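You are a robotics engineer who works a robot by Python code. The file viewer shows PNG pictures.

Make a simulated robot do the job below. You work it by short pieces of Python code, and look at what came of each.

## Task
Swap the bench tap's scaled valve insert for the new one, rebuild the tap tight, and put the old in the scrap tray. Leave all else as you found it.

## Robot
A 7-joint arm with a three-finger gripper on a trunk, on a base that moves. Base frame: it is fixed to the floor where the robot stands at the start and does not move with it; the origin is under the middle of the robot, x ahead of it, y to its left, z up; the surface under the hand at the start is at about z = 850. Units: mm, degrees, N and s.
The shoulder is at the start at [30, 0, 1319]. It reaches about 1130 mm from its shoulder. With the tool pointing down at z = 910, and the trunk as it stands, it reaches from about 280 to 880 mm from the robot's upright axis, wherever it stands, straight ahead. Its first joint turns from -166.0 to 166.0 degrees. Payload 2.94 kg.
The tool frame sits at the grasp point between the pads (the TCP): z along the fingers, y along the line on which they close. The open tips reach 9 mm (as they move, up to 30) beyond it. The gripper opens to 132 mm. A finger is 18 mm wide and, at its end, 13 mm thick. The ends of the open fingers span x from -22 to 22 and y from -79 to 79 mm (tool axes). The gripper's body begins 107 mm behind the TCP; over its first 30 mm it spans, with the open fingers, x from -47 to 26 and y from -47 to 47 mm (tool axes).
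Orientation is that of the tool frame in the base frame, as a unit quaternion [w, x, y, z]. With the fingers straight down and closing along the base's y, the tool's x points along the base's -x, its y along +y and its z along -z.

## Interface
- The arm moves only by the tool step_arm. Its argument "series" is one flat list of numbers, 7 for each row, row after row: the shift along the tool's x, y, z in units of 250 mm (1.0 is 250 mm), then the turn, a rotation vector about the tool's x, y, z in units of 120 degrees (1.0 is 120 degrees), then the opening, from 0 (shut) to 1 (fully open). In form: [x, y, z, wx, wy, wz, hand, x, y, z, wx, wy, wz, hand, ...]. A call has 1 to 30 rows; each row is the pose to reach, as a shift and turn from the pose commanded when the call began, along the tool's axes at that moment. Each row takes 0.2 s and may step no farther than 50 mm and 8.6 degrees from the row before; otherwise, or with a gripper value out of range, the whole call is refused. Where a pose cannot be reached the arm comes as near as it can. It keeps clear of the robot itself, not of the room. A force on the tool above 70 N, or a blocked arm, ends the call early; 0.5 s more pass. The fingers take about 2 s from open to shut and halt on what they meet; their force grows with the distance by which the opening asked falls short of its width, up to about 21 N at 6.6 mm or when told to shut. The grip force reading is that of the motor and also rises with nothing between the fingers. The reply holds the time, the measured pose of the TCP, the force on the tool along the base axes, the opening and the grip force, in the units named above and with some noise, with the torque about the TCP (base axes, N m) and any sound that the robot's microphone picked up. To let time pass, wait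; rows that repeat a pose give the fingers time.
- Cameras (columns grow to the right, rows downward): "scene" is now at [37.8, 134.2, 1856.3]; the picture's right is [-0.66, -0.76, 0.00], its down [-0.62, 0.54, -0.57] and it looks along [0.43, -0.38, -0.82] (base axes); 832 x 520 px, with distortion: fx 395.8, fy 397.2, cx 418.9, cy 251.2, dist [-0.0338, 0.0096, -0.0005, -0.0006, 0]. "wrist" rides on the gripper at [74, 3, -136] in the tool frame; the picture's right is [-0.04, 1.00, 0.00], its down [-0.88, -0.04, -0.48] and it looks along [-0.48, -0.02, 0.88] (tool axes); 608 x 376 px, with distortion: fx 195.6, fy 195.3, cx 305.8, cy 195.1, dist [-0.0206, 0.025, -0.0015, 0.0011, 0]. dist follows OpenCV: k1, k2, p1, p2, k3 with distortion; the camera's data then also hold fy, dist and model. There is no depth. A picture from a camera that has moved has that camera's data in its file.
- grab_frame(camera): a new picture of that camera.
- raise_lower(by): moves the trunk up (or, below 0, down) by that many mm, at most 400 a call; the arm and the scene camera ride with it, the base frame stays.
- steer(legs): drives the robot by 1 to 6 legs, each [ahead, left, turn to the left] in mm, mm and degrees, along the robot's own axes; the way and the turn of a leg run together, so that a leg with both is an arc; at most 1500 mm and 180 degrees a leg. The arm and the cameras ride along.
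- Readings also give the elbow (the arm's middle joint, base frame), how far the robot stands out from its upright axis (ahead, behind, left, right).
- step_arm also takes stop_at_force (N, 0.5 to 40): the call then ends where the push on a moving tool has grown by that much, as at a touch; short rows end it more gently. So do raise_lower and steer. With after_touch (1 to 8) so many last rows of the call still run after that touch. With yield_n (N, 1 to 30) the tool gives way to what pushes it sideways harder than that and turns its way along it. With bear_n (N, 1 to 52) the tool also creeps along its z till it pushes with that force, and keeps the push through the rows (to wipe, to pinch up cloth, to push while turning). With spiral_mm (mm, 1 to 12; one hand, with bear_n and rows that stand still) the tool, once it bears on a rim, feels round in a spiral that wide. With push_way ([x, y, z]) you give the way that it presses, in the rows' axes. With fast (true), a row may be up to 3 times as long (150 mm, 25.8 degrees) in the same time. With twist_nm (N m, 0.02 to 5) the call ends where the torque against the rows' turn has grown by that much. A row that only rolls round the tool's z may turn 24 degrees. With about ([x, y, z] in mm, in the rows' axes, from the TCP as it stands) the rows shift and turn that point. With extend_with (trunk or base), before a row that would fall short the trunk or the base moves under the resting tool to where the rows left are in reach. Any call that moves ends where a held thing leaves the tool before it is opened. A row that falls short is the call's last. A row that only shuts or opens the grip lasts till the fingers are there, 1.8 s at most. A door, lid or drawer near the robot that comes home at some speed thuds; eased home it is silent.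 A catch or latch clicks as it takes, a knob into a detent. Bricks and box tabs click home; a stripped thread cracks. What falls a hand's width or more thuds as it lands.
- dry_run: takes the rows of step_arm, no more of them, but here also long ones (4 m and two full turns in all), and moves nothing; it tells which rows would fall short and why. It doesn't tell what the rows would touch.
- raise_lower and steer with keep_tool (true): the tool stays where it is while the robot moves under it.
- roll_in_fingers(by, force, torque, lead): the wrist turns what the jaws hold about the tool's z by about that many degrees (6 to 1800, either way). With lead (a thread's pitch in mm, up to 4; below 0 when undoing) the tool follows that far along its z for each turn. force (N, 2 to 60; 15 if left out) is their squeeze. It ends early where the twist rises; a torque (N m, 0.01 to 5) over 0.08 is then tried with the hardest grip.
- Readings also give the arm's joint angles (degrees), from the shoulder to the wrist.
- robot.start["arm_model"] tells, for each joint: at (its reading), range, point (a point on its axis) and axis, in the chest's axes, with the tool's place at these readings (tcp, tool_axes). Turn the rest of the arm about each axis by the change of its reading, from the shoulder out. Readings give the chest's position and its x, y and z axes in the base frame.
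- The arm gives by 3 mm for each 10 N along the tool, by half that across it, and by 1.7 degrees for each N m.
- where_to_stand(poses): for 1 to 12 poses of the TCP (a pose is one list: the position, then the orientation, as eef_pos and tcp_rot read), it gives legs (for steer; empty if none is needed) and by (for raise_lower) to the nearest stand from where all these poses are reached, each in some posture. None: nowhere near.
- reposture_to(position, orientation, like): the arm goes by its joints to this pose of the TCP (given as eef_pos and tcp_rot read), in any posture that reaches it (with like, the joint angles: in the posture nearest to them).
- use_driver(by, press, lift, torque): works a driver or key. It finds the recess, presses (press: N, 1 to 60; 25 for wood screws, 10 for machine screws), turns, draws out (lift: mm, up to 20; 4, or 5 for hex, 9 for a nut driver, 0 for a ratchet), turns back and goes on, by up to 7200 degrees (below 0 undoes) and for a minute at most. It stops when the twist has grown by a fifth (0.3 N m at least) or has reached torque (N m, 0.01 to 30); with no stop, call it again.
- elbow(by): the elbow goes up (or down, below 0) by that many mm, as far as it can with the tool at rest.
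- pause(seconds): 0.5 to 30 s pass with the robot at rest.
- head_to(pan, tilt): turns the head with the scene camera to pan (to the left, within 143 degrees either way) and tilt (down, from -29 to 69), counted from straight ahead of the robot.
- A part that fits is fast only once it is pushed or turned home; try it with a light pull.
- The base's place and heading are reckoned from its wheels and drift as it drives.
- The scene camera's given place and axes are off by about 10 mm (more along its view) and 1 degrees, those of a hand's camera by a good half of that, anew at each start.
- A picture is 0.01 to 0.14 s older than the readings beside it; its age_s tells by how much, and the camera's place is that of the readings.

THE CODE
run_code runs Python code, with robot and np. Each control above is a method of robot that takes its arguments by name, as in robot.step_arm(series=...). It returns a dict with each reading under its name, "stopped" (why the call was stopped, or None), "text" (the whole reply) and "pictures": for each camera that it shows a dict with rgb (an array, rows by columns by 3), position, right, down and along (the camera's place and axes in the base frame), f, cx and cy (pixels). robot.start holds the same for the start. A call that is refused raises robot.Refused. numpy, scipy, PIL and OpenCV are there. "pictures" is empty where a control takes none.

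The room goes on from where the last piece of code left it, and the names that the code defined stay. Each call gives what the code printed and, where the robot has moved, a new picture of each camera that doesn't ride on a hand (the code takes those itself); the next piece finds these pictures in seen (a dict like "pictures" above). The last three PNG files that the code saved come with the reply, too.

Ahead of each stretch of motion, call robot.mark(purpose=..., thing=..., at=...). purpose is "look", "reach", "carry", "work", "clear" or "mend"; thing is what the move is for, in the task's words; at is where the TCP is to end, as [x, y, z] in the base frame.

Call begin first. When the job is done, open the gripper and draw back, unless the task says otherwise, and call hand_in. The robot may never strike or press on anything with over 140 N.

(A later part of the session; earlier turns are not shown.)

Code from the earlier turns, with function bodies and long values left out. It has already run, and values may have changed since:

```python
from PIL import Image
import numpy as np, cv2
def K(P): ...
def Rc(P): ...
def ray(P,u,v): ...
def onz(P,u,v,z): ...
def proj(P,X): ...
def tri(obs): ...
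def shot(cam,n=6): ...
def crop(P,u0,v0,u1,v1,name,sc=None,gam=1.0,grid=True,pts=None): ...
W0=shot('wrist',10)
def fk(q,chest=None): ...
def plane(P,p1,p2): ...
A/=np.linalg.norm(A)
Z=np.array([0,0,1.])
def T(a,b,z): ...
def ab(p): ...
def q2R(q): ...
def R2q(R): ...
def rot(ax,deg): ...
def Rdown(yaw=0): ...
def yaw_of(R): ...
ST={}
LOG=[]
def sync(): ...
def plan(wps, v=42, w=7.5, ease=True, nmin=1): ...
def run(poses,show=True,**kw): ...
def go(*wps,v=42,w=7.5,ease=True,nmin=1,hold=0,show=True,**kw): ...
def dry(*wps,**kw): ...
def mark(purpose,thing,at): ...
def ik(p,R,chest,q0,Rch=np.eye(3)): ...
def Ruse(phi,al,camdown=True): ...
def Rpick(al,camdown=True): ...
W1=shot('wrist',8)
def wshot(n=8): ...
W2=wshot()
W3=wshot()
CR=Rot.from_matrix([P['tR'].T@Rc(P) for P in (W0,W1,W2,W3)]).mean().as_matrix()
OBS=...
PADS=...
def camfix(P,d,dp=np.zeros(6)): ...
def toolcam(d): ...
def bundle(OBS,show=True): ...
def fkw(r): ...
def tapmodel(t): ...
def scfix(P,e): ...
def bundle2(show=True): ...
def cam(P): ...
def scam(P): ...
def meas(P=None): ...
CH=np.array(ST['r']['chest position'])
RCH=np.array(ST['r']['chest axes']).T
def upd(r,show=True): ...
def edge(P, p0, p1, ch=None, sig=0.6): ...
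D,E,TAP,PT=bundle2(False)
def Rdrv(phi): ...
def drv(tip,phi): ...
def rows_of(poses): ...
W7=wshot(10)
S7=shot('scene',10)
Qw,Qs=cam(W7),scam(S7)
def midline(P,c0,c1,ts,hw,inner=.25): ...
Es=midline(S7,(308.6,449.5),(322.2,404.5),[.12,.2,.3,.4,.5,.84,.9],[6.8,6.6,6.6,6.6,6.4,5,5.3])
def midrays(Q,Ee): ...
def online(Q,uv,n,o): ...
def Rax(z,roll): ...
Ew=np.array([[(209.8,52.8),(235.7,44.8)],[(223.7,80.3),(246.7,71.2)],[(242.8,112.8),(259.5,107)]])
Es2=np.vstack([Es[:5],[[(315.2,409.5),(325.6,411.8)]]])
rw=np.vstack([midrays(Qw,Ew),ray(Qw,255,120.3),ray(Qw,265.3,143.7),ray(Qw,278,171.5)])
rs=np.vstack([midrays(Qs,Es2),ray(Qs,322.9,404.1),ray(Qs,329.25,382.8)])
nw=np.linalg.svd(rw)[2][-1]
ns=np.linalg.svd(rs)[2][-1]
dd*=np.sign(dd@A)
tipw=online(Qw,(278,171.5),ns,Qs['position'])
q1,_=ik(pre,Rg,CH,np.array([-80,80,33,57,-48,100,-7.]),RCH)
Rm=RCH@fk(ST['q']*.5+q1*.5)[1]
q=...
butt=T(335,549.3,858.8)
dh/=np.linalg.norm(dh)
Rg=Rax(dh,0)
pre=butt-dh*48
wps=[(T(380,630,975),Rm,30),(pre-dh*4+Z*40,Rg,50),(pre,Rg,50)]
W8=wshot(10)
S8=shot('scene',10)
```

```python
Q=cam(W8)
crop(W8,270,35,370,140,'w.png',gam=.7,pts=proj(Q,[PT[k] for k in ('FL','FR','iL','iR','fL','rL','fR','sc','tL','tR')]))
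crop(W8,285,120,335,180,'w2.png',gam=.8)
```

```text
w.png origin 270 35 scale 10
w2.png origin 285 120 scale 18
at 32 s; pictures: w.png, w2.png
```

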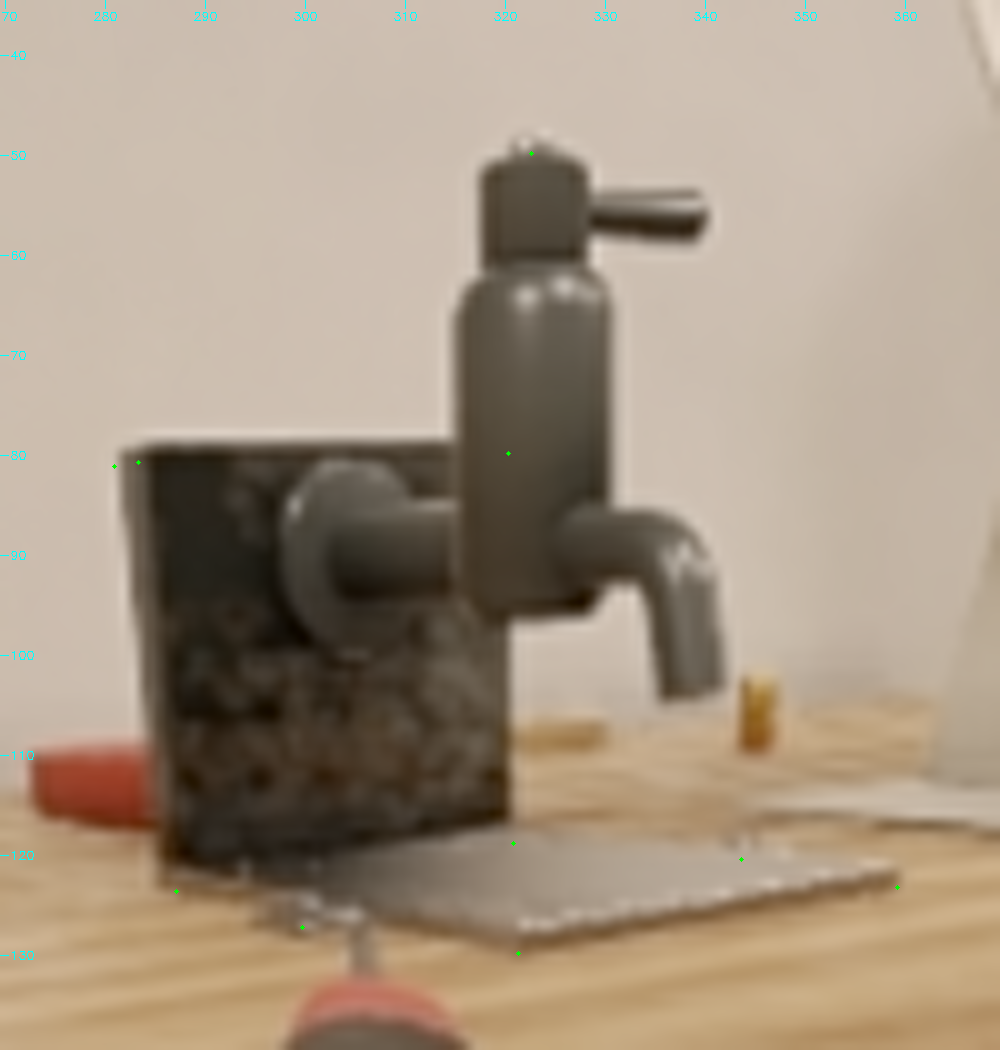

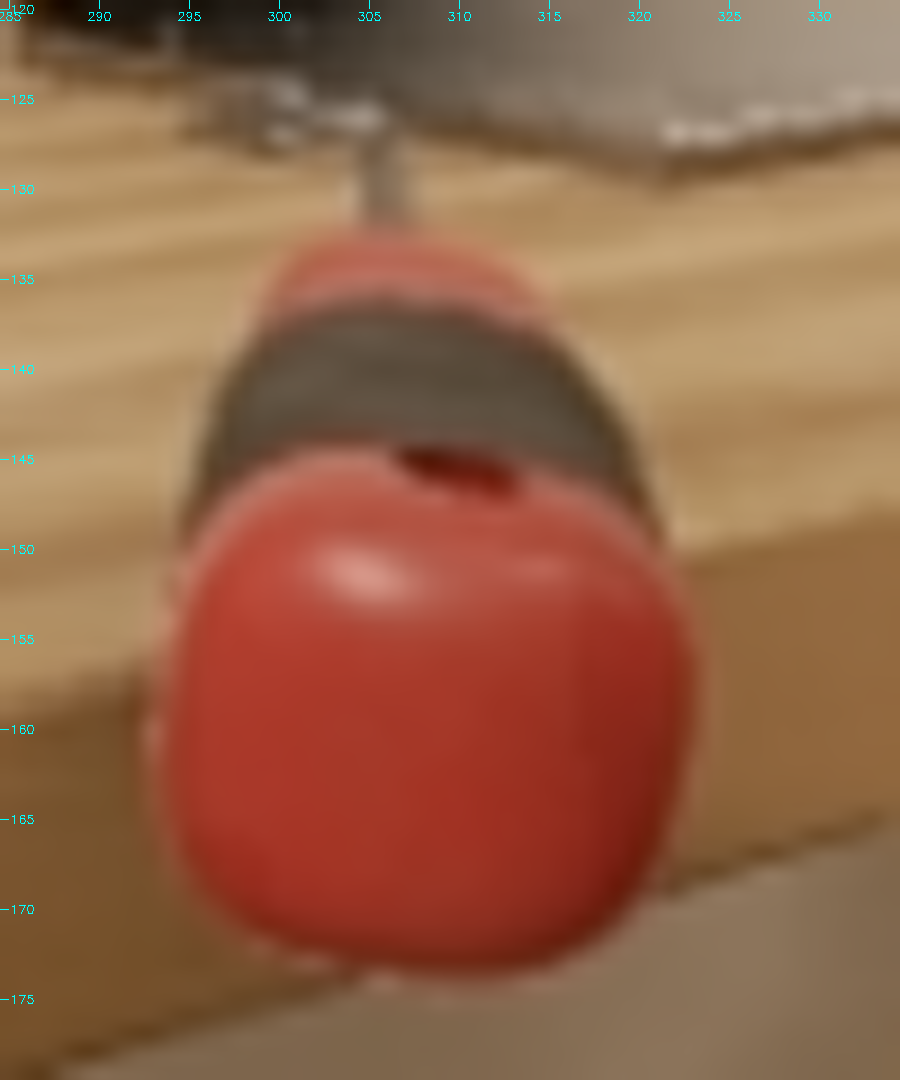

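```python
OBS.append((W8,dict(FL=(321.4,127.0),FR=(359.2,121.0),iL=(287.8,121.3),iR=(320.6,116.6),fL=(284,78.8),rL=(281.3,79.7),sc=(322.6,47.7))))
PADS.append((49.6,[(280.2,165.7),(282.4,183.3),(336.2,148.6),(335.7,167.3),(335.6,176.4),(335.2,191.5)]))
def cpest():
    v=np.array([(l['camR']@CR.T).T@(l['cam']-np.array(l['eef_pos'])) for l in LOG if 'cam' in l]+[P['tR'].T@(P['position']-P['tp']) for P in (W0,W1,W2,W3)]);print(v.mean(0),v.std(0),len(v))
cpest()
D,E,TAP,PT=bundle2()
Qw,Qs,Q8,Qs8=cam(W7),scam(S7),cam(W8),scam(S8)
tipw,e=tri([(Qw,278,171.5),(Qs8,334.8,363.4),(Q8,305.3,126.3)]);print('tip',ab(tipw),e)
hol,e=tri([(Qw,214.8,53.3),(Q8,310,145.6),(Qs8,309.3,441.8)]);print('hole',ab(hol),e)
rw=np.vstack([midrays(Qw,Ew),ray(Qw,255,120.3),ray(Qw,265.3,143.7),ray(Qw,278,171.5)]);nw=np.linalg.svd(rw)[2][-1]
print('butt c via W7 plane',ab(online(Q8,(308.1,159.1),nw,Qw['position'])))
r8=ray(Q8,308.1,159.1)
for s in (5,10,15):
    t=(s+(butt-Q8['position'])@dh)/(r8@dh);print(s,ab(Q8['position']+r8*t))
tp,tR=meas(W8);print('tip in tool',tR.T@(tipw-tp))
```

```text
[  74.35    3.24 -136.42] [1.07 0.98 0.9 ] 10
d [-3.83 -3.72 -4.88 -0.42  0.19  0.53] [0.39 0.28 1.31 0.08 0.08 0.08] rms 0.8512247168279921
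scene [  0.77   8.29 -15.3    0.64  -0.79   0.22] [6.83 7.39 4.08 0.39 0.37 0.19]
tap [ 603.27  321.52    0.18  855.32   59.42   68.96   86.91   13.09  959.04 1011.62   72.21    0.24  855.13] 
 sd [0.37 0.3  0.1  0.74 0.22 0.41 0.44 0.26 0.9  1.14 0.5  0.51 2.08]
pads [23.68 14.71  5.61 27.34 28.8   8.59 12.9   0.53] [1.3  1.27 1.27 1.34 1.35 0.1  0.12 0.2 ]
[[-0.    0.15 -0.08 -0.03 -0.01  0.04]
 [-0.06 -0.29 -0.12 -0.03  0.02 -0.05]
 [-0.08  0.1   0.06  0.03  0.04 -0.01]
 [ 0.13 -0.07  0.11 -0.04 -0.01  0.06]
 [ 0.02  0.09  0.02 -0.01 -0.01  0.04]]
dblk [482.76 458.35 858.04] [0.61 0.94 2.33]
dhole [485.33 633.06 881.97] [0.42 0.49 1.15]
dtip [482.92 442.63 855.8 ] [0.51 0.59 1.14]
{'FR': (-0.2, -0.2), 'FL': (-0.1, -0.1), 'tR': (0.2, 0.5), 'tL': (0.3, 0.2), 'rR': (0.6, 0.3), 'fR': (0.4, -0.4), 'rL': (-0.3, 0.1), 'fL': (0.3, 0.1), 'sc': (0.1, -0.2), 'iR': (-0.5, -0.3), 'iL': (-0.1, 0.4), 'dtip': (-0.1, -0.3), 'dhole': (-0.2, 0.0), 'dblk': (-0.1, -0.1)}
{'FR': (0.4, -0.1), 'FL': (-0.2, -0.1), 'tR': (-0.0, -0.1), 'tL': (-0.4, 0.4), 'rL': (-0.0, -0.4), 'fL': (-0.2, -0.0), 'sc': (-0.1, -0.0)}
{'FR': (-0.0, 0.0), 'FL': (-0.3, -0.1), 'tR': (0.4, 0.1), 'tL': (0.2, 0.1), 'rR': (-0.3, -0.1), 'fR': (-0.1, 0.3), 'rL': (0.6, -0.2), 'fL': (-0.0, -0.1), 'sc': (-0.1, 0.0), 'iR': (0.1, -0.1), 'iL': (-0.1, -0.2), 'dhole': (0.1, 0.3)}
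{'dtip': (0.3, -0.0), 'dhole': (-0.1, -0.1), 'FL': (0.3, 1.6), 'FR': (0.1, -0.3)}
{'FL': (0.0, 0.2), 'FR': (0.0, -0.1), 'iL': (-0.4, 0.2), 'iR': (0.4, 0.3), 'fL': (-0.4, -0.1), 'rL': (-0.0, -0.5), 'sc': (0.1, -0.0)}
tip [508.67 439.72 867.27] [array([ 0.1 , -0.21]), array([0.28, 0.01]), array([-0.26, -0.23])]
hole [345.56 540.01 876.03] [array([ 0.07, -1.56]), array([ 0.02, -0.62]), array([ 0.47, -0.46])]
butt c via W7 plane [345.26 543.46 861.48]
5 [339.52 547.22 863.63]
10 [343.72 544.46 862.05]
15 [347.92 541.71 860.48]
tip in tool [  4.79  -2.18 255.8 ]
at 32 s; pictures: none, as the robot has not moved
```

```python
ZT=849.5;SC=PT['sc'].copy()
c10=T(344,544.3,862);dh=(tipw-c10)/np.linalg.norm(tipw-c10);Rg=Rax(dh,10)
ST['p'],ST['R']=meas();sync()
tg=c10+dh*20
mark('mend','screwdriver',tg)
go((c10-dh*38,Rg,48),(tg,Rg,45),v=14,w=5)
W9=wshot(6)
print(ab(tg),Rg.T@(ST['p']-tg))
crop(W9,240,90,380,270,'w.png',gam=.8)
```

```text
t 33.9 abz [361.68 532.24 861.86] (eef [ 0.1 -0.8  0. ] ) yaw 148.1 zax [ 48.48 -30.5    1.66] F [-0.36  0.72 -0.2 ] M [0. 0. 0.] open 45.2 ff 0.1 q [-72.  74.  33.  73. -56.  91.  11.] stop None {}
[360.88 533.58 862.54] [-0.58  0.82  1.38]
w.png origin 240 90 scale 6
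at 34 s; pictures: scene, w.png
```

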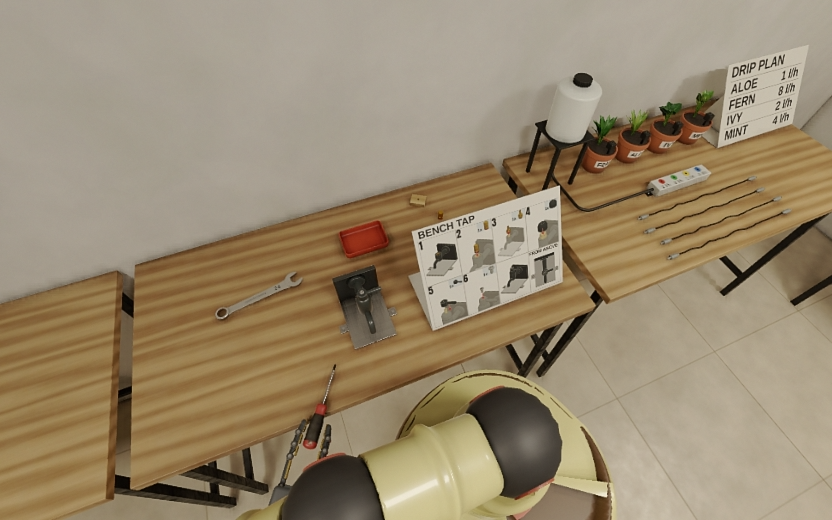

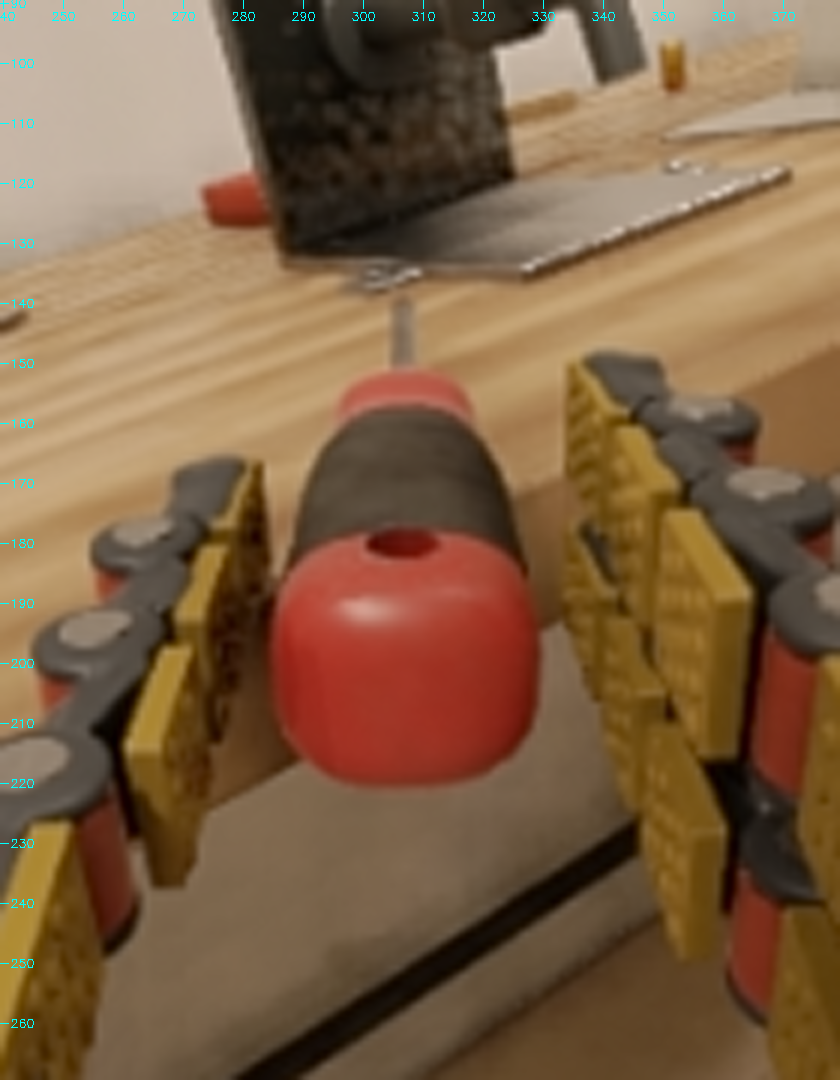

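```python
Q9=cam(W9);tp,tR=meas(W9)
X,e=tri([(Q8,308.1,159.1),(Q9,307.0,199.0)]);print(ab(X),e,tR.T@(X-tp),tR.T@(c10-tp),tR.T@(tipw-tp))
TC=toolcam(D)
def tray_z(uv,z):
    r=ray(TC,*uv);return TC['position']+r*(z-TC['position'][2])/r[2]
print(tray_z((307,199),-21.4),tray_z((306.6,139),174),tray_z((284.7,199),-21.4),tray_z((329.3,199),-21.4))
```

```text
[343.98 544.95 862.45] [array([-0.53, -0.32]), array([0.87, 0.34])] [  0.96  -1.53 -21.73] [  0.6   -0.92 -21.38] [  0.39  -0.05 173.77]
[  1.08  -2.13 -21.4 ] [ -1.54  -0.35 174.  ] [  1.94 -17.87 -21.4 ] [  0.21  13.62 -21.4 ]
at 34 s; pictures: none, as the robot has not moved
```

```python
R=ST['cR'];p=ST['cp']+R@np.array([.8,-1.7,0])
r=run([(p,R,42),(p,R,0),(p,R,0),(p,R,0)])
W10=wshot(6)
crop(W10,260,120,360,240,'w.png',gam=.8)
```

```text
t 35.3 abz [362.1  534.4  863.58] (eef [ 0.2 -0.6  0.5] ) yaw 148.1 zax [ 48.46 -30.53   1.52] F [1.01 0.15 0.3 ] M [ 0.02  0.03 -0.03] open 31.6 ff 20.7 q [-72.  74.  33.  73. -56.  91.  11.] stop None {'mean force': [-0.22, 0.08, 0.28]}
w.png origin 260 120 scale 9
at 35 s; pictures: scene, w.png
```

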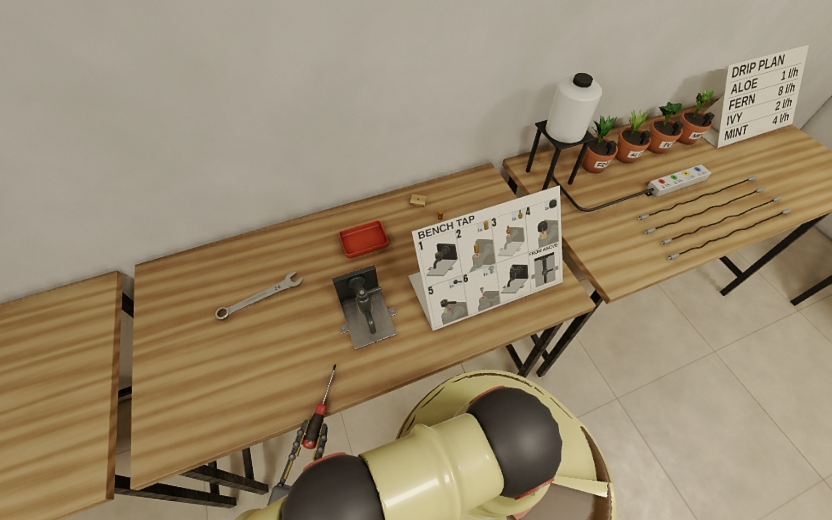

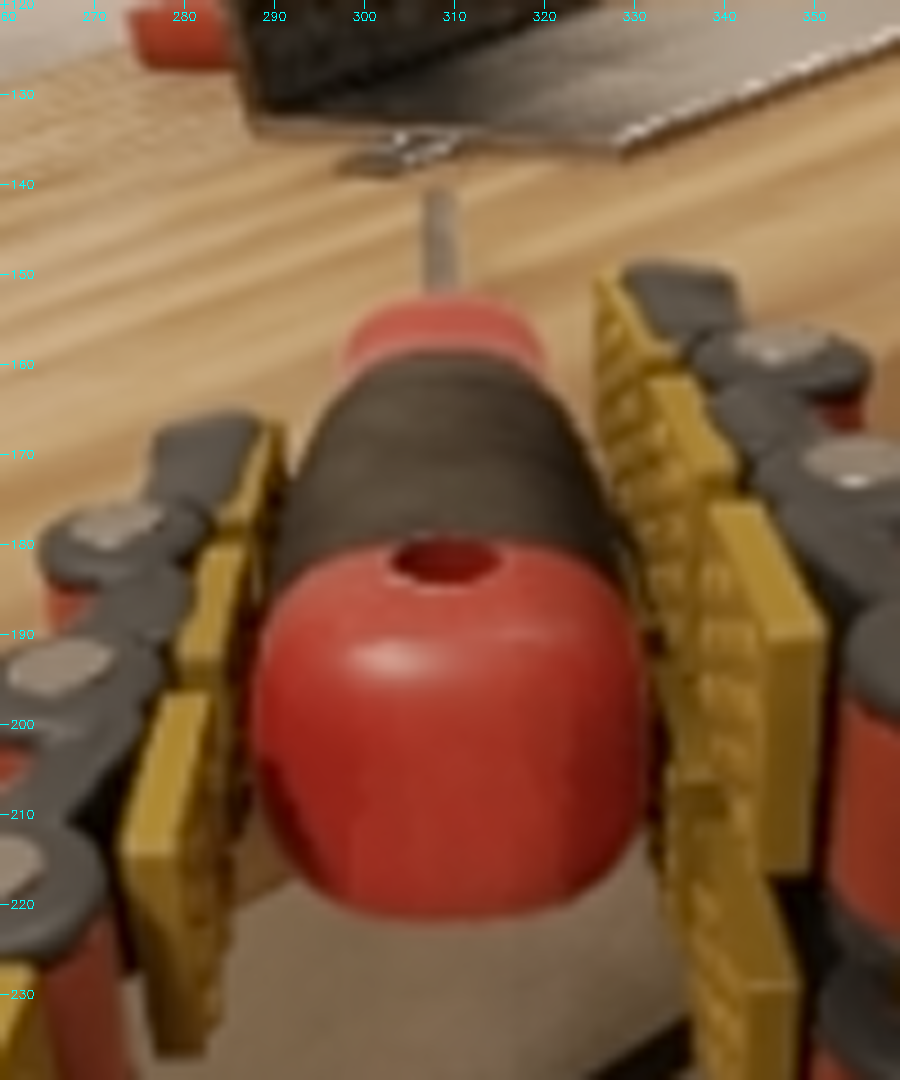

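```python
go((ST['cp']+Z*6,None,0),v=3,hold=5)
W11=wshot(6)
im=np.hstack([P['rgb'][120:240,270:350] for P in (W10,W11)])
Image.fromarray(im.astype(np.uint8)).resize((1280,960),Image.BICUBIC).save('w.png')
```

```text
t 37.2 abz [362.21 535.1  868.99] (eef [ 0.4 -1.1  0.2] ) yaw 148.1 zax [ 48.47 -30.51   1.53] F [ 0.48 -0.15 -1.  ] M [0.04 0.03 0.01] open 31.6 ff 21.2 q [-72.  74.  33.  74. -57.  91.  11.] stop None {'mean force': [-0.07, -0.22, -0.69]}
at 37 s; pictures: scene, w.png
```

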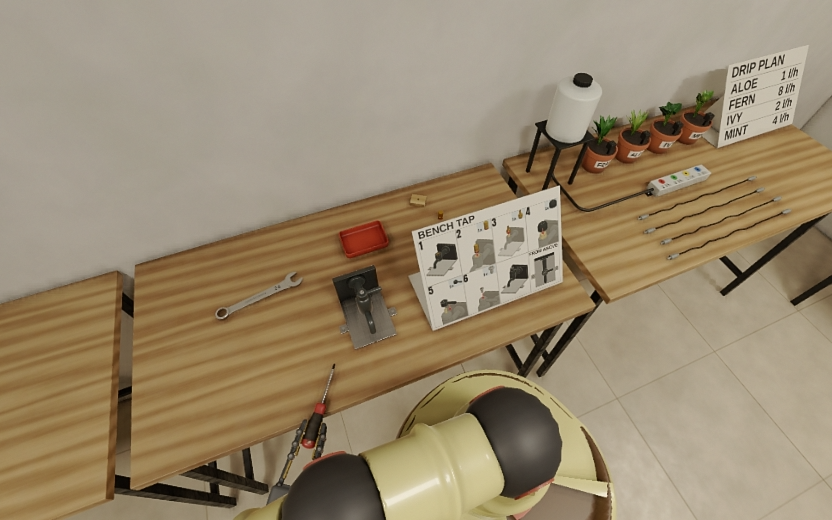

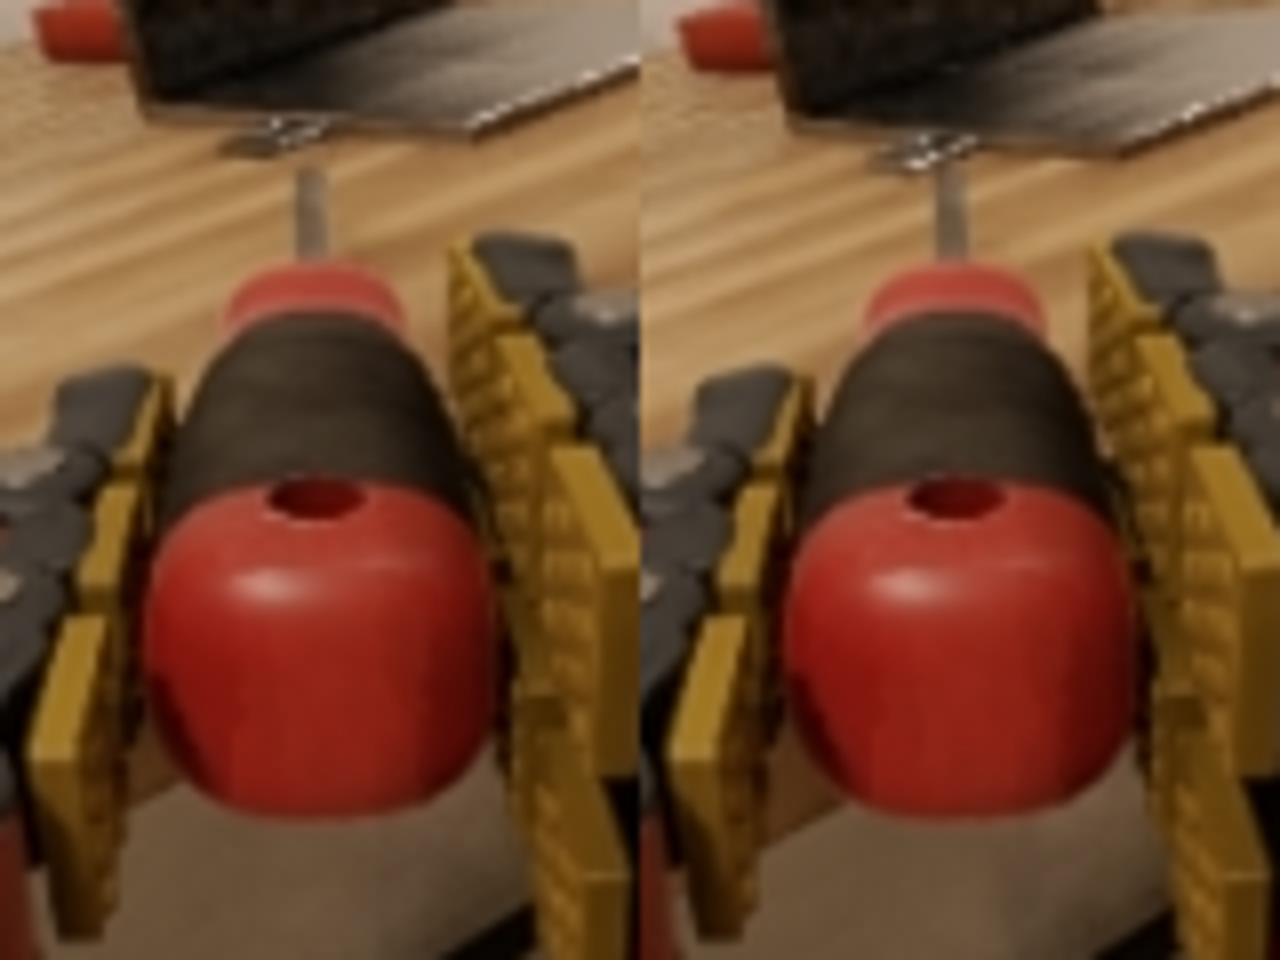

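```python
print(tray_z((308.3,140.6),174),tray_z((309.4,200.6),-21.4))
TIP=np.array([-2.6,1.2,174.])
Rt=Rdown(0);pt=SC+Z*12-Rt@TIP
q0=ST['q'].copy();q1,_=ik(pt,Rt,CH,np.array([7,5,30,100,0,45,7.]),RCH);print(q1)
def Rq(s): return RCH@fk(q0+(q1-q0)*s)[1]
def wt(tip,R,g=0): return (tip-R@TIP,R,g)
wps=[wt(T(514,437,895),rot(ST['cR'][:,1]*[1,1,0],-6)@Rq(.02)),wt(T(535,420,950),Rq(.25)),wt(T(565,385,1010),Rq(.55)),wt(T(596,337,1036),Rq(.88)),(pt,Rt,0)]
q=q0
for p,R,g in plan(wps,v=32,w=6)[::2]:
    q,e=ik(p,R,CH,q,RCH);print(ab(p).round(0),ab(p+R@TIP).round(0),ab(R[:,2]),q.round(0),round(e,1))
dry(*wps,v=32,w=6)
```

```text
[ -4.2    2.23 174.  ] [ -0.33  -0.5  -21.4 ]
[  7.02  -1.17  29.43 105.14   0.2   46.57  12.29]
[364. 535. 885.] [510. 439. 880.] [ 0.84 -0.55 -0.01] [-71.  70.  33.  76. -56.  90.  10.] 0.0
[383. 540. 935.] [515. 429. 909.] [ 0.76 -0.63 -0.13] [-67.  60.  33.  82. -54.  85.   9.] 0.0
[414. 554. 966.] [524. 424. 928.] [ 0.63 -0.75 -0.2 ] [-60.  57.  30.  81. -49.  87.   6.] 0.0
[449. 566. 993.] [533. 422. 943.] [ 0.49 -0.83 -0.28] [-54.  55.  26.  78. -45.  88.   3.] 0.0
[ 481.  566. 1025.] [540. 417. 958.] [ 0.34 -0.87 -0.37] [-48.  52.  24.  77. -41.  89.   2.] 0.0
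[ 515.  555. 1060.] [551. 407. 975.] [ 0.21 -0.86 -0.47] [-41.  47.  22.  78. -37.  88.   2.] 0.0
[ 548.  536. 1095.] [561. 396. 992.] [ 0.08 -0.82 -0.57] [-35.  42.  21.  78. -32.  86.   2.] 0.0
[ 573.  514. 1124.] [ 566.  387. 1006.] [-0.04 -0.74 -0.67] [-29.  38.  20.  79. -27.  85.   2.] 0.0
[ 588.  491. 1147.] [ 567.  382. 1014.] [-0.12 -0.64 -0.76] [-24.  33.  19.  82. -23.  82.   4.] 0.0
[ 600.  461. 1169.] [ 573.  371. 1023.] [-0.16 -0.53 -0.83] [-18.  27.  19.  85. -19.  77.   6.] 0.0
[ 610.  426. 1189.] [ 580.  357. 1032.] [-0.18 -0.41 -0.9 ] [-12.  21.  20.  89. -15.  72.   8.] 0.0
[ 616.  391. 1202.] [ 589.  345. 1037.] [-0.17 -0.27 -0.95] [ -6.  16.  20.  94. -11.  66.   9.] 0.0
[ 618.  359. 1207.] [ 597.  336. 1036.] [-0.13 -0.14 -0.98] [ 0. 11. 21. 98. -6. 60.  9.] 0.0
[ 608.  333. 1202.] [ 603.  326. 1029.] [-0.05 -0.05 -1.  ] [  5.   5.  24. 104.  -2.  51.  12.] 0.0
[ 601.  320. 1198.] [ 603.  322. 1024.] [ 0.  0. -1.] [  7.   1.  25. 108.   0.  46.  12.] 0.0
29 every row is in reach
at 37 s; pictures: scene
```

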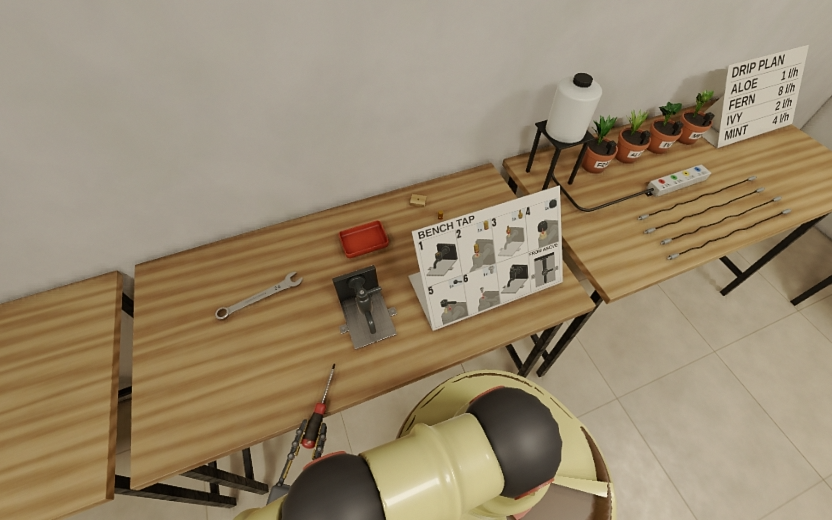

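```python
TIP=np.array([-3.8,2.2,174.])
pt=SC+Z*9-Rt@TIP
wps[-1]=(pt,Rt,0)
mark('carry','screwdriver to the lever screw',pt)
go(*wps,v=32,w=6)
W12=wshot(12);S12=shot('scene',12)
tp,tR=meas(W12);print(ab(tp+tR@TIP))
crop(W12,285,115,335,165,'w.png',gam=.8,pts=proj(cam(W12),[SC,tp+tR@TIP]))
crop(S12,335,255,385,310,'s1.png',gam=.8,pts=proj(scam(S12),[SC,tp+tR@TIP]))
```

```text
t 44.1 abz [ 602.26  318.03 1191.19] (eef [ 0.1 -1.   0.3] ) yaw 0.6 zax [ -0.32   0.07 -57.3 ] F [ 0.   0.  -1.6] M [-0.01 -0.01  0.02] open 31.6 ff 20.5 q [  7.   1.  26. 108.   0.  46.  12.] stop None {}
[ 605.07  320.5  1017.17]
w.png origin 285 115 scale 22
s1.png origin 335 255 scale 20
at 44 s; pictures: scene, w.png, s1.png
```

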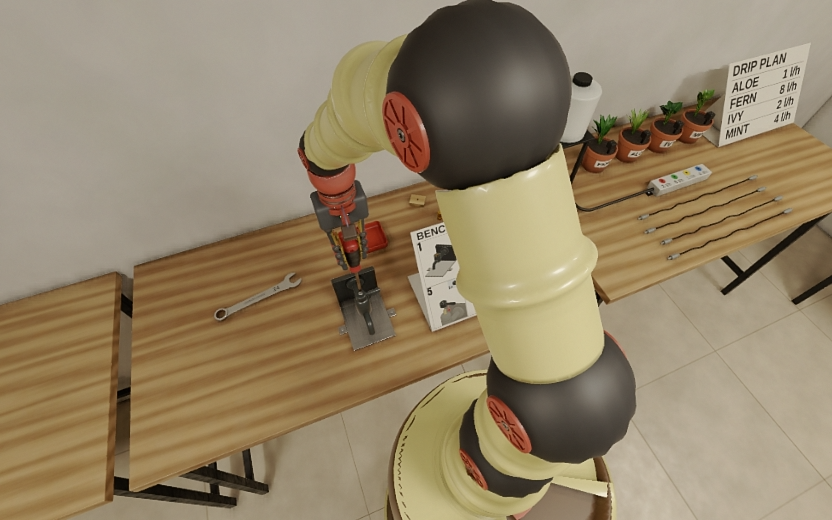

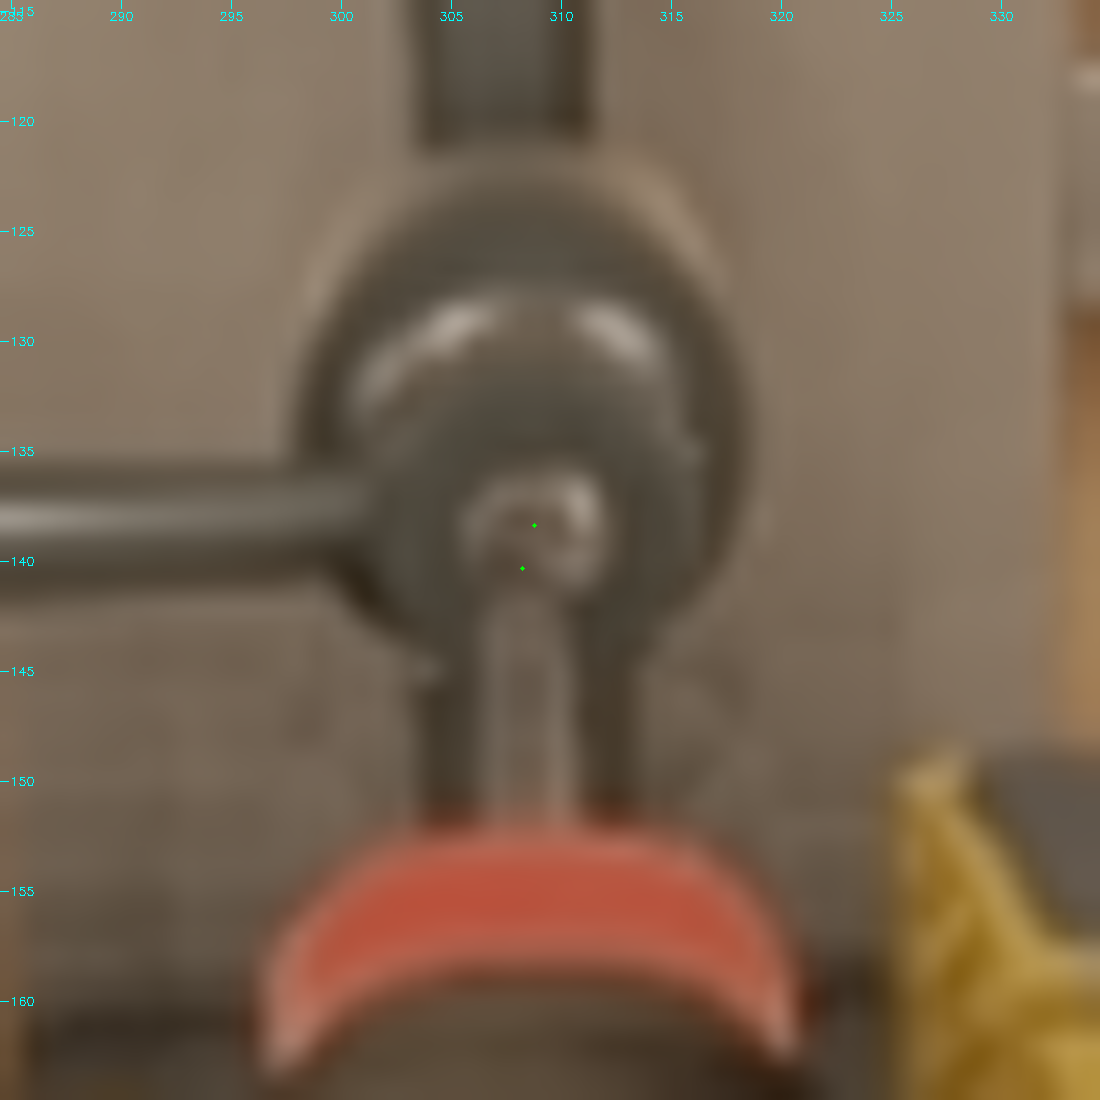

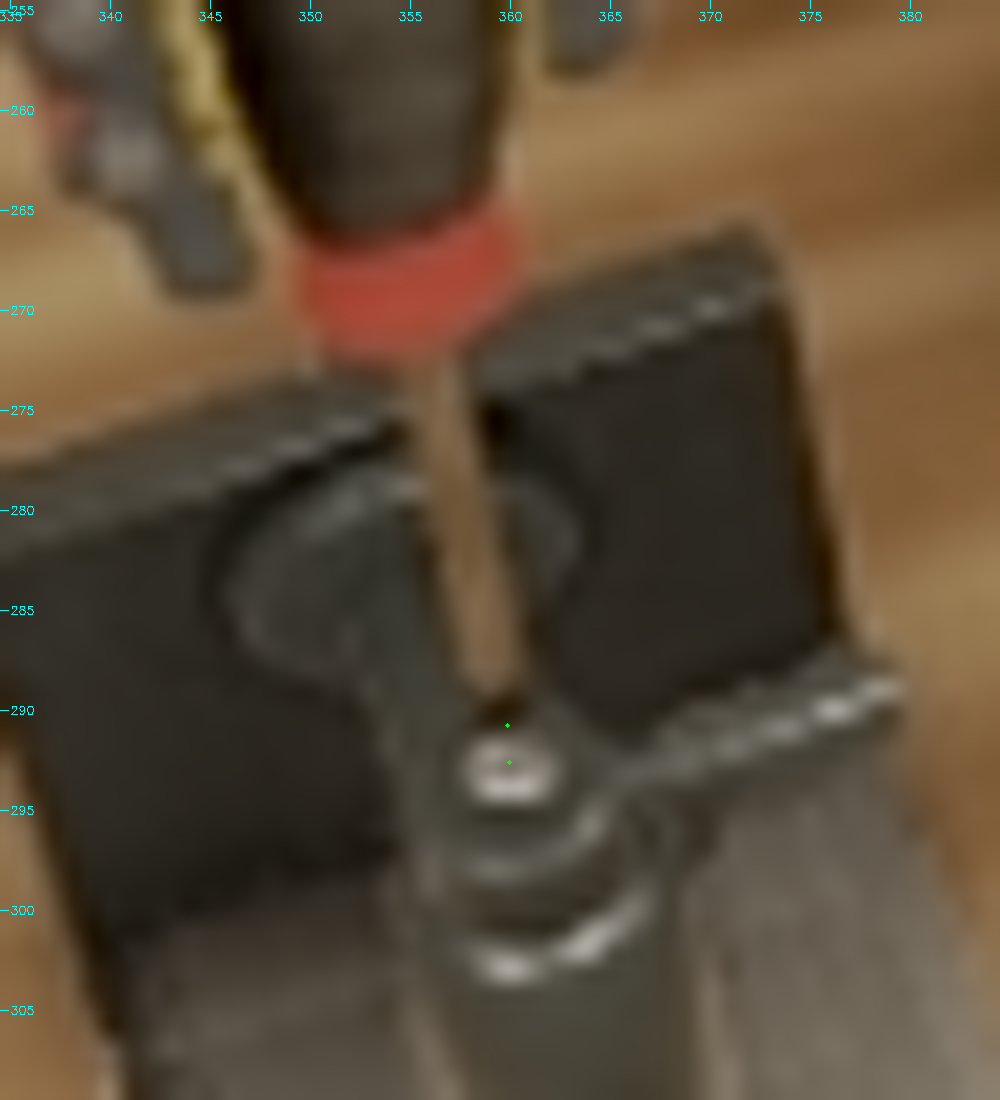

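```python
mark('work','lever screw',ST['p']-Z*8)
go((ST['cp']+T(-1.5,1.0,0),None,0))
tp,tR=meas();print(ab(tp+tR@TIP))
r=upd(robot.use_driver(by=-1440,press=10));sync()
print(r['text'])
W13=wshot(8);tp,tR=meas(W13);print(ab(tp+tR@TIP))
crop(W13,280,110,340,170,'w.png',gam=.8,pts=proj(cam(W13),[SC,tp+tR@TIP]))
```

```text
t 45.3 abz [ 601.2   319.45 1190.82] (eef [-0.6 -2.7  0.2] ) yaw 0.5 zax [ -0.3    0.02 -57.3 ] F [ 0.21  0.61 -1.7 ] M [-0.02 -0.01  0.01] open 31.6 ff 21.1 q [  7.   0.  26. 108.   0.  46.  12.] stop None {}
[ 604.08  321.75 1016.8 ]
Traceback (most recent call last):
  File "code40", line 5, in <module>
    r=upd(robot.use_driver(by=-1440,press=10));sync()
          ~~~~~~~~~~~~~~~~^^^^^^^^^^^^^^^^^^^
Refused: null is not a number from 0 to 20
at 45 s; pictures: scene
```

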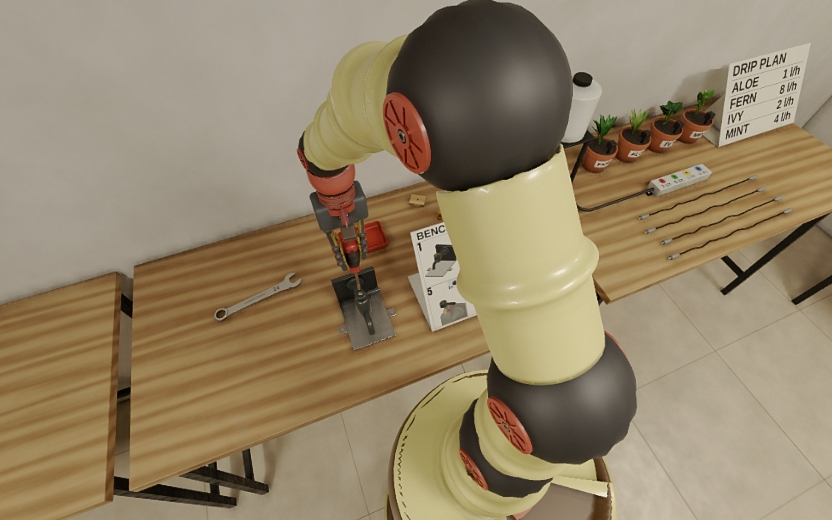

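```python
try:
    r=robot.use_driver(by=-1440,press=10,lift=4)
except robot.Refused as e:
    print('refused',e); r=robot.use_driver(by=-1440,press=10,lift=4,torque=1.5)
upd(r);sync()
print(r['text'])
W13=wshot(8);tp,tR=meas(W13);print(ab(tp+tR@TIP))
crop(W13,280,110,340,170,'w.png',gam=.8,pts=proj(cam(W13),[SC,tp+tR@TIP]))
```

```text
t 111.3 abz [ 598.67  321.44 1190.22] (eef [ 1.7 -3.  -0.7] ) yaw 153.7 zax [  1.05   0.61 -57.29] F [-0.15 -0.16  0.  ] M [0.01 0.   0.01] open 31.6 ff 20.7 q [   7.   -2.   29.  107.    1.   44. -142.] stop None {'turned': -302.0}
time_s: 111.3
eef_pos: [672.5, 97.6, 1189.5]
tcp_rot: [-0.007, 0.92, -0.391, 0.009]
force: [-0.2, -0.1, 0.0]
torque: [0.01, 0.0, 0.01]
opening: 31.6
finger_force: 20.7
joint angles: [7.1, -1.6, 29.2, 107.1, 0.8, 43.9, -141.9]
elbow: [341.2, 137.4, 1720.3]
trunk travel left (down, up): [-382.0, 158.0]
robot x, y, heading: [178.7, 152.8, 0.1]
stands out: [563.0, 301.0, 272.0, 272.0]
chest position: [184.0, 155.0, 1318.8]
chest axes: [[1.0, -0.0044, -0.0035], [0.0044, 1.0, -0.0005], [0.0035, 0.0005, 1.0]]
head pan, tilt: [-41.0, 54.8]
turned: -302.0
[ 597.46  322.99 1016.18]
w.png origin 280 110 scale 18
at 111 s; pictures: scene, w.png
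```

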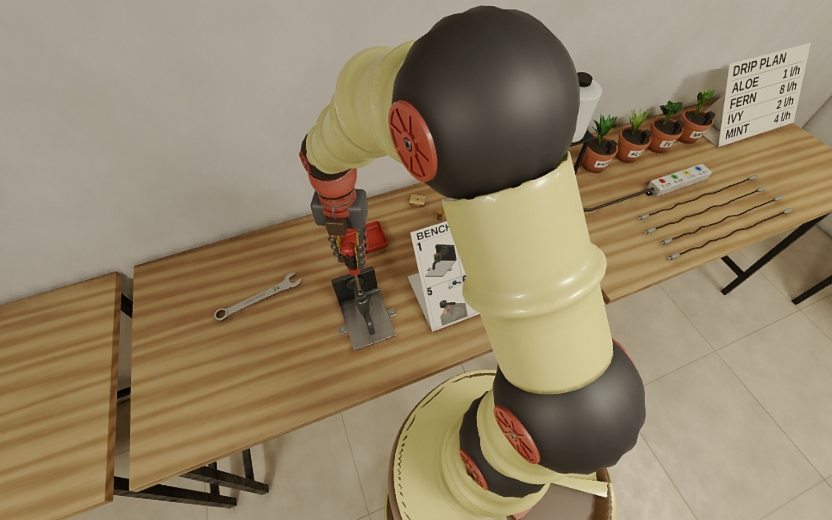

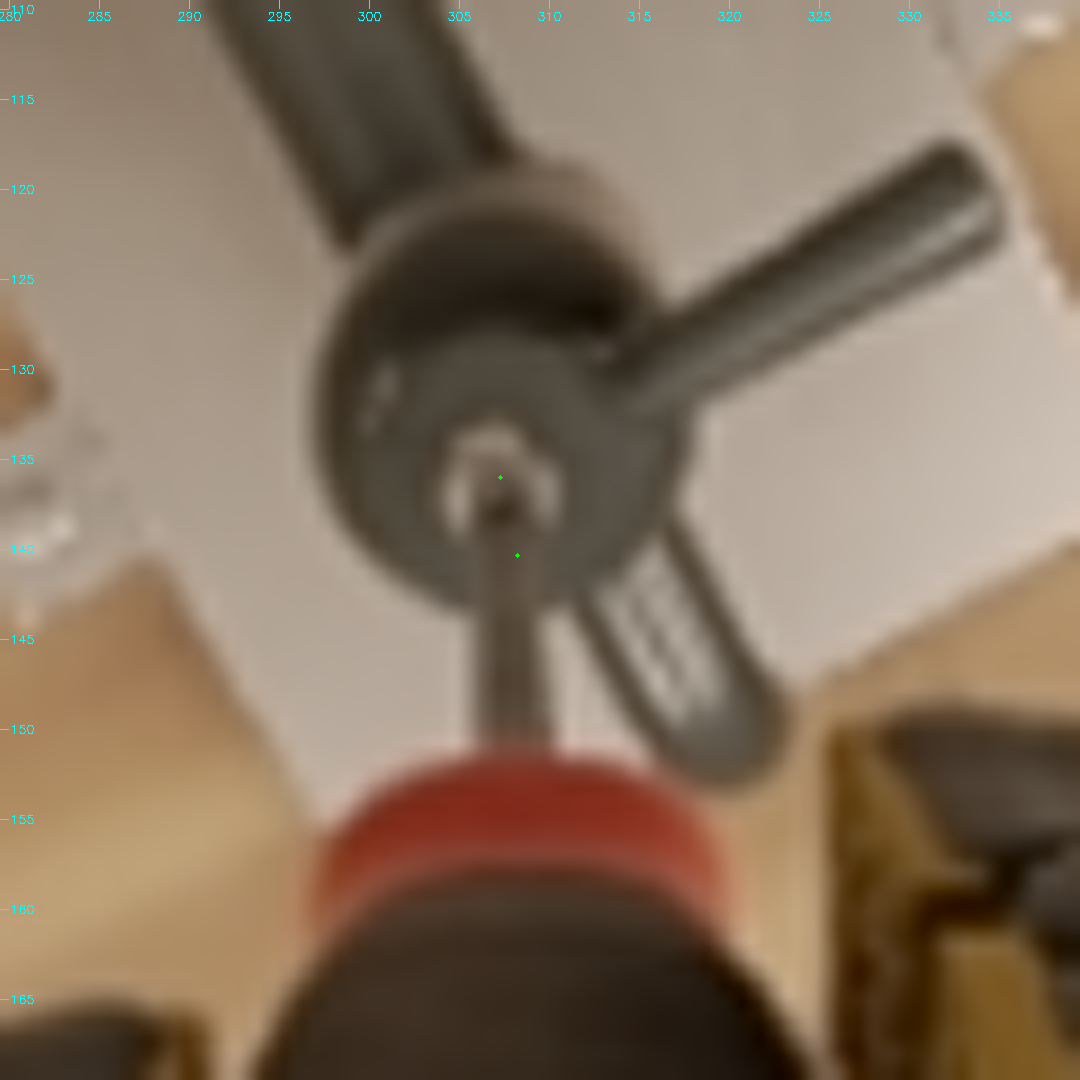

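```python
import time
print(tray_z((307.4,137),174)); t0=time.time()
r=upd(robot.use_driver(by=-1200,press=10,lift=4));sync()
print(r['text'][-200:],time.time()-t0)
W14=wshot(8);tp,tR=meas(W14);print(ab(tp+tR@TIP))
crop(W14,280,110,340,170,'w.png',gam=.8,pts=proj(cam(W14),[SC,tp+tR@TIP]))
```

```text
[  1.52   1.06 174.  ]
t 165.7 abz [ 601.77  321.29 1194.02] (eef [ 1.2 -0.3 -0.4] ) yaw 144.1 zax [ -0.25   1.04 -57.29] F [-0.79  0.14 -1.2 ] M [ 0.01  0.01 -0.01] open 31.6 ff 20.9 q [   7.   -2.   30.  105.    2.   46. -133.] stop None {'turned': -587.0}
t: [556.0, 301.0, 272.0, 272.0]
chest position: [184.0, 155.1, 1318.8]
chest axes: [[1.0, -0.0044, -0.0036], [0.0044, 1.0, -0.0006], [0.0036, 0.0006, 1.0]]
head pan, tilt: [-41.0, 54.8]
turned: -587.0 68.73008418083191
[ 596.63  324.89 1020.07]
w.png origin 280 110 scale 18
at 166 s; pictures: scene, w.png
```

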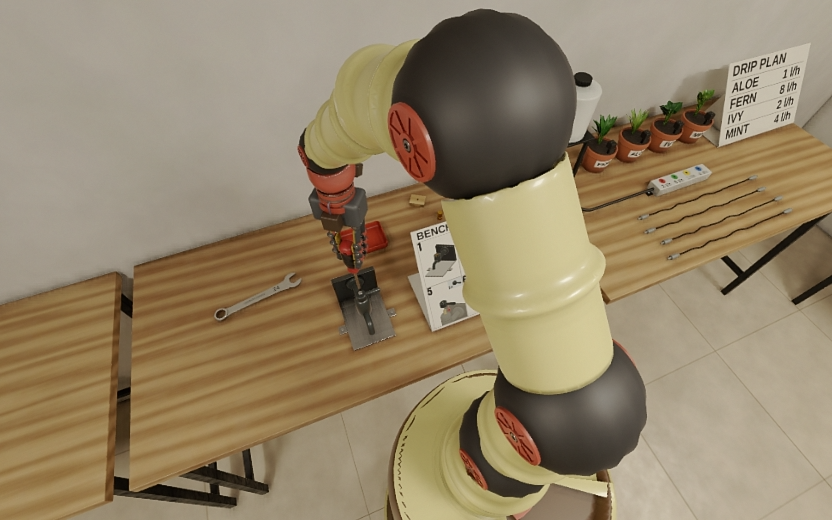

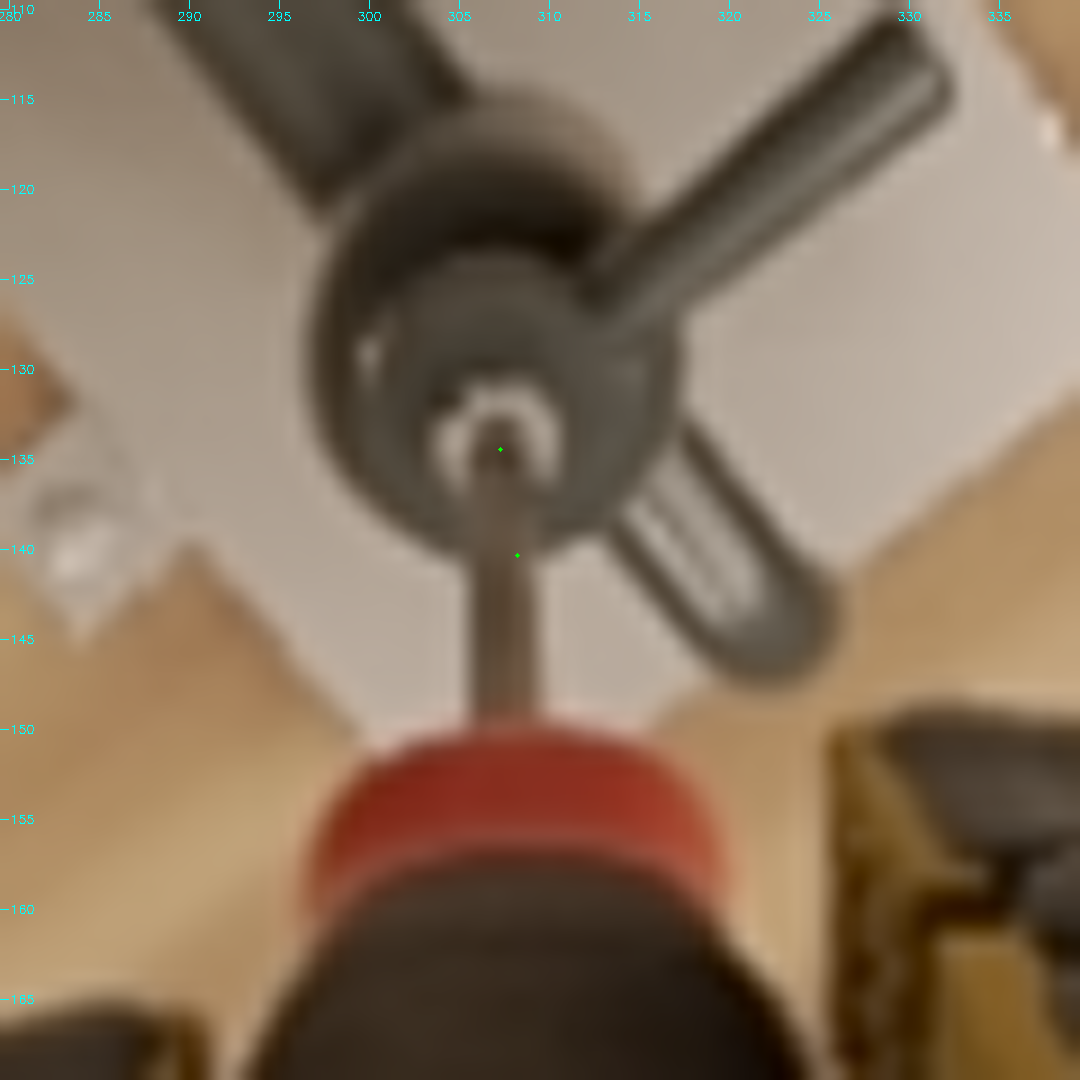

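```python
im=np.hstack([P['rgb'][120:240,270:350] for P in (W11,W14)])
im=255*(im/255)**.7
Image.fromarray(im.astype(np.uint8)).resize((1280,960),Image.BICUBIC).save('w.png')
S14=shot('scene',8)
crop(S14,320,200,385,310,'s1.png',gam=.8)
```

```text
s1.png origin 320 200 scale 10
at 166 s; pictures: w.png, s1.png
```

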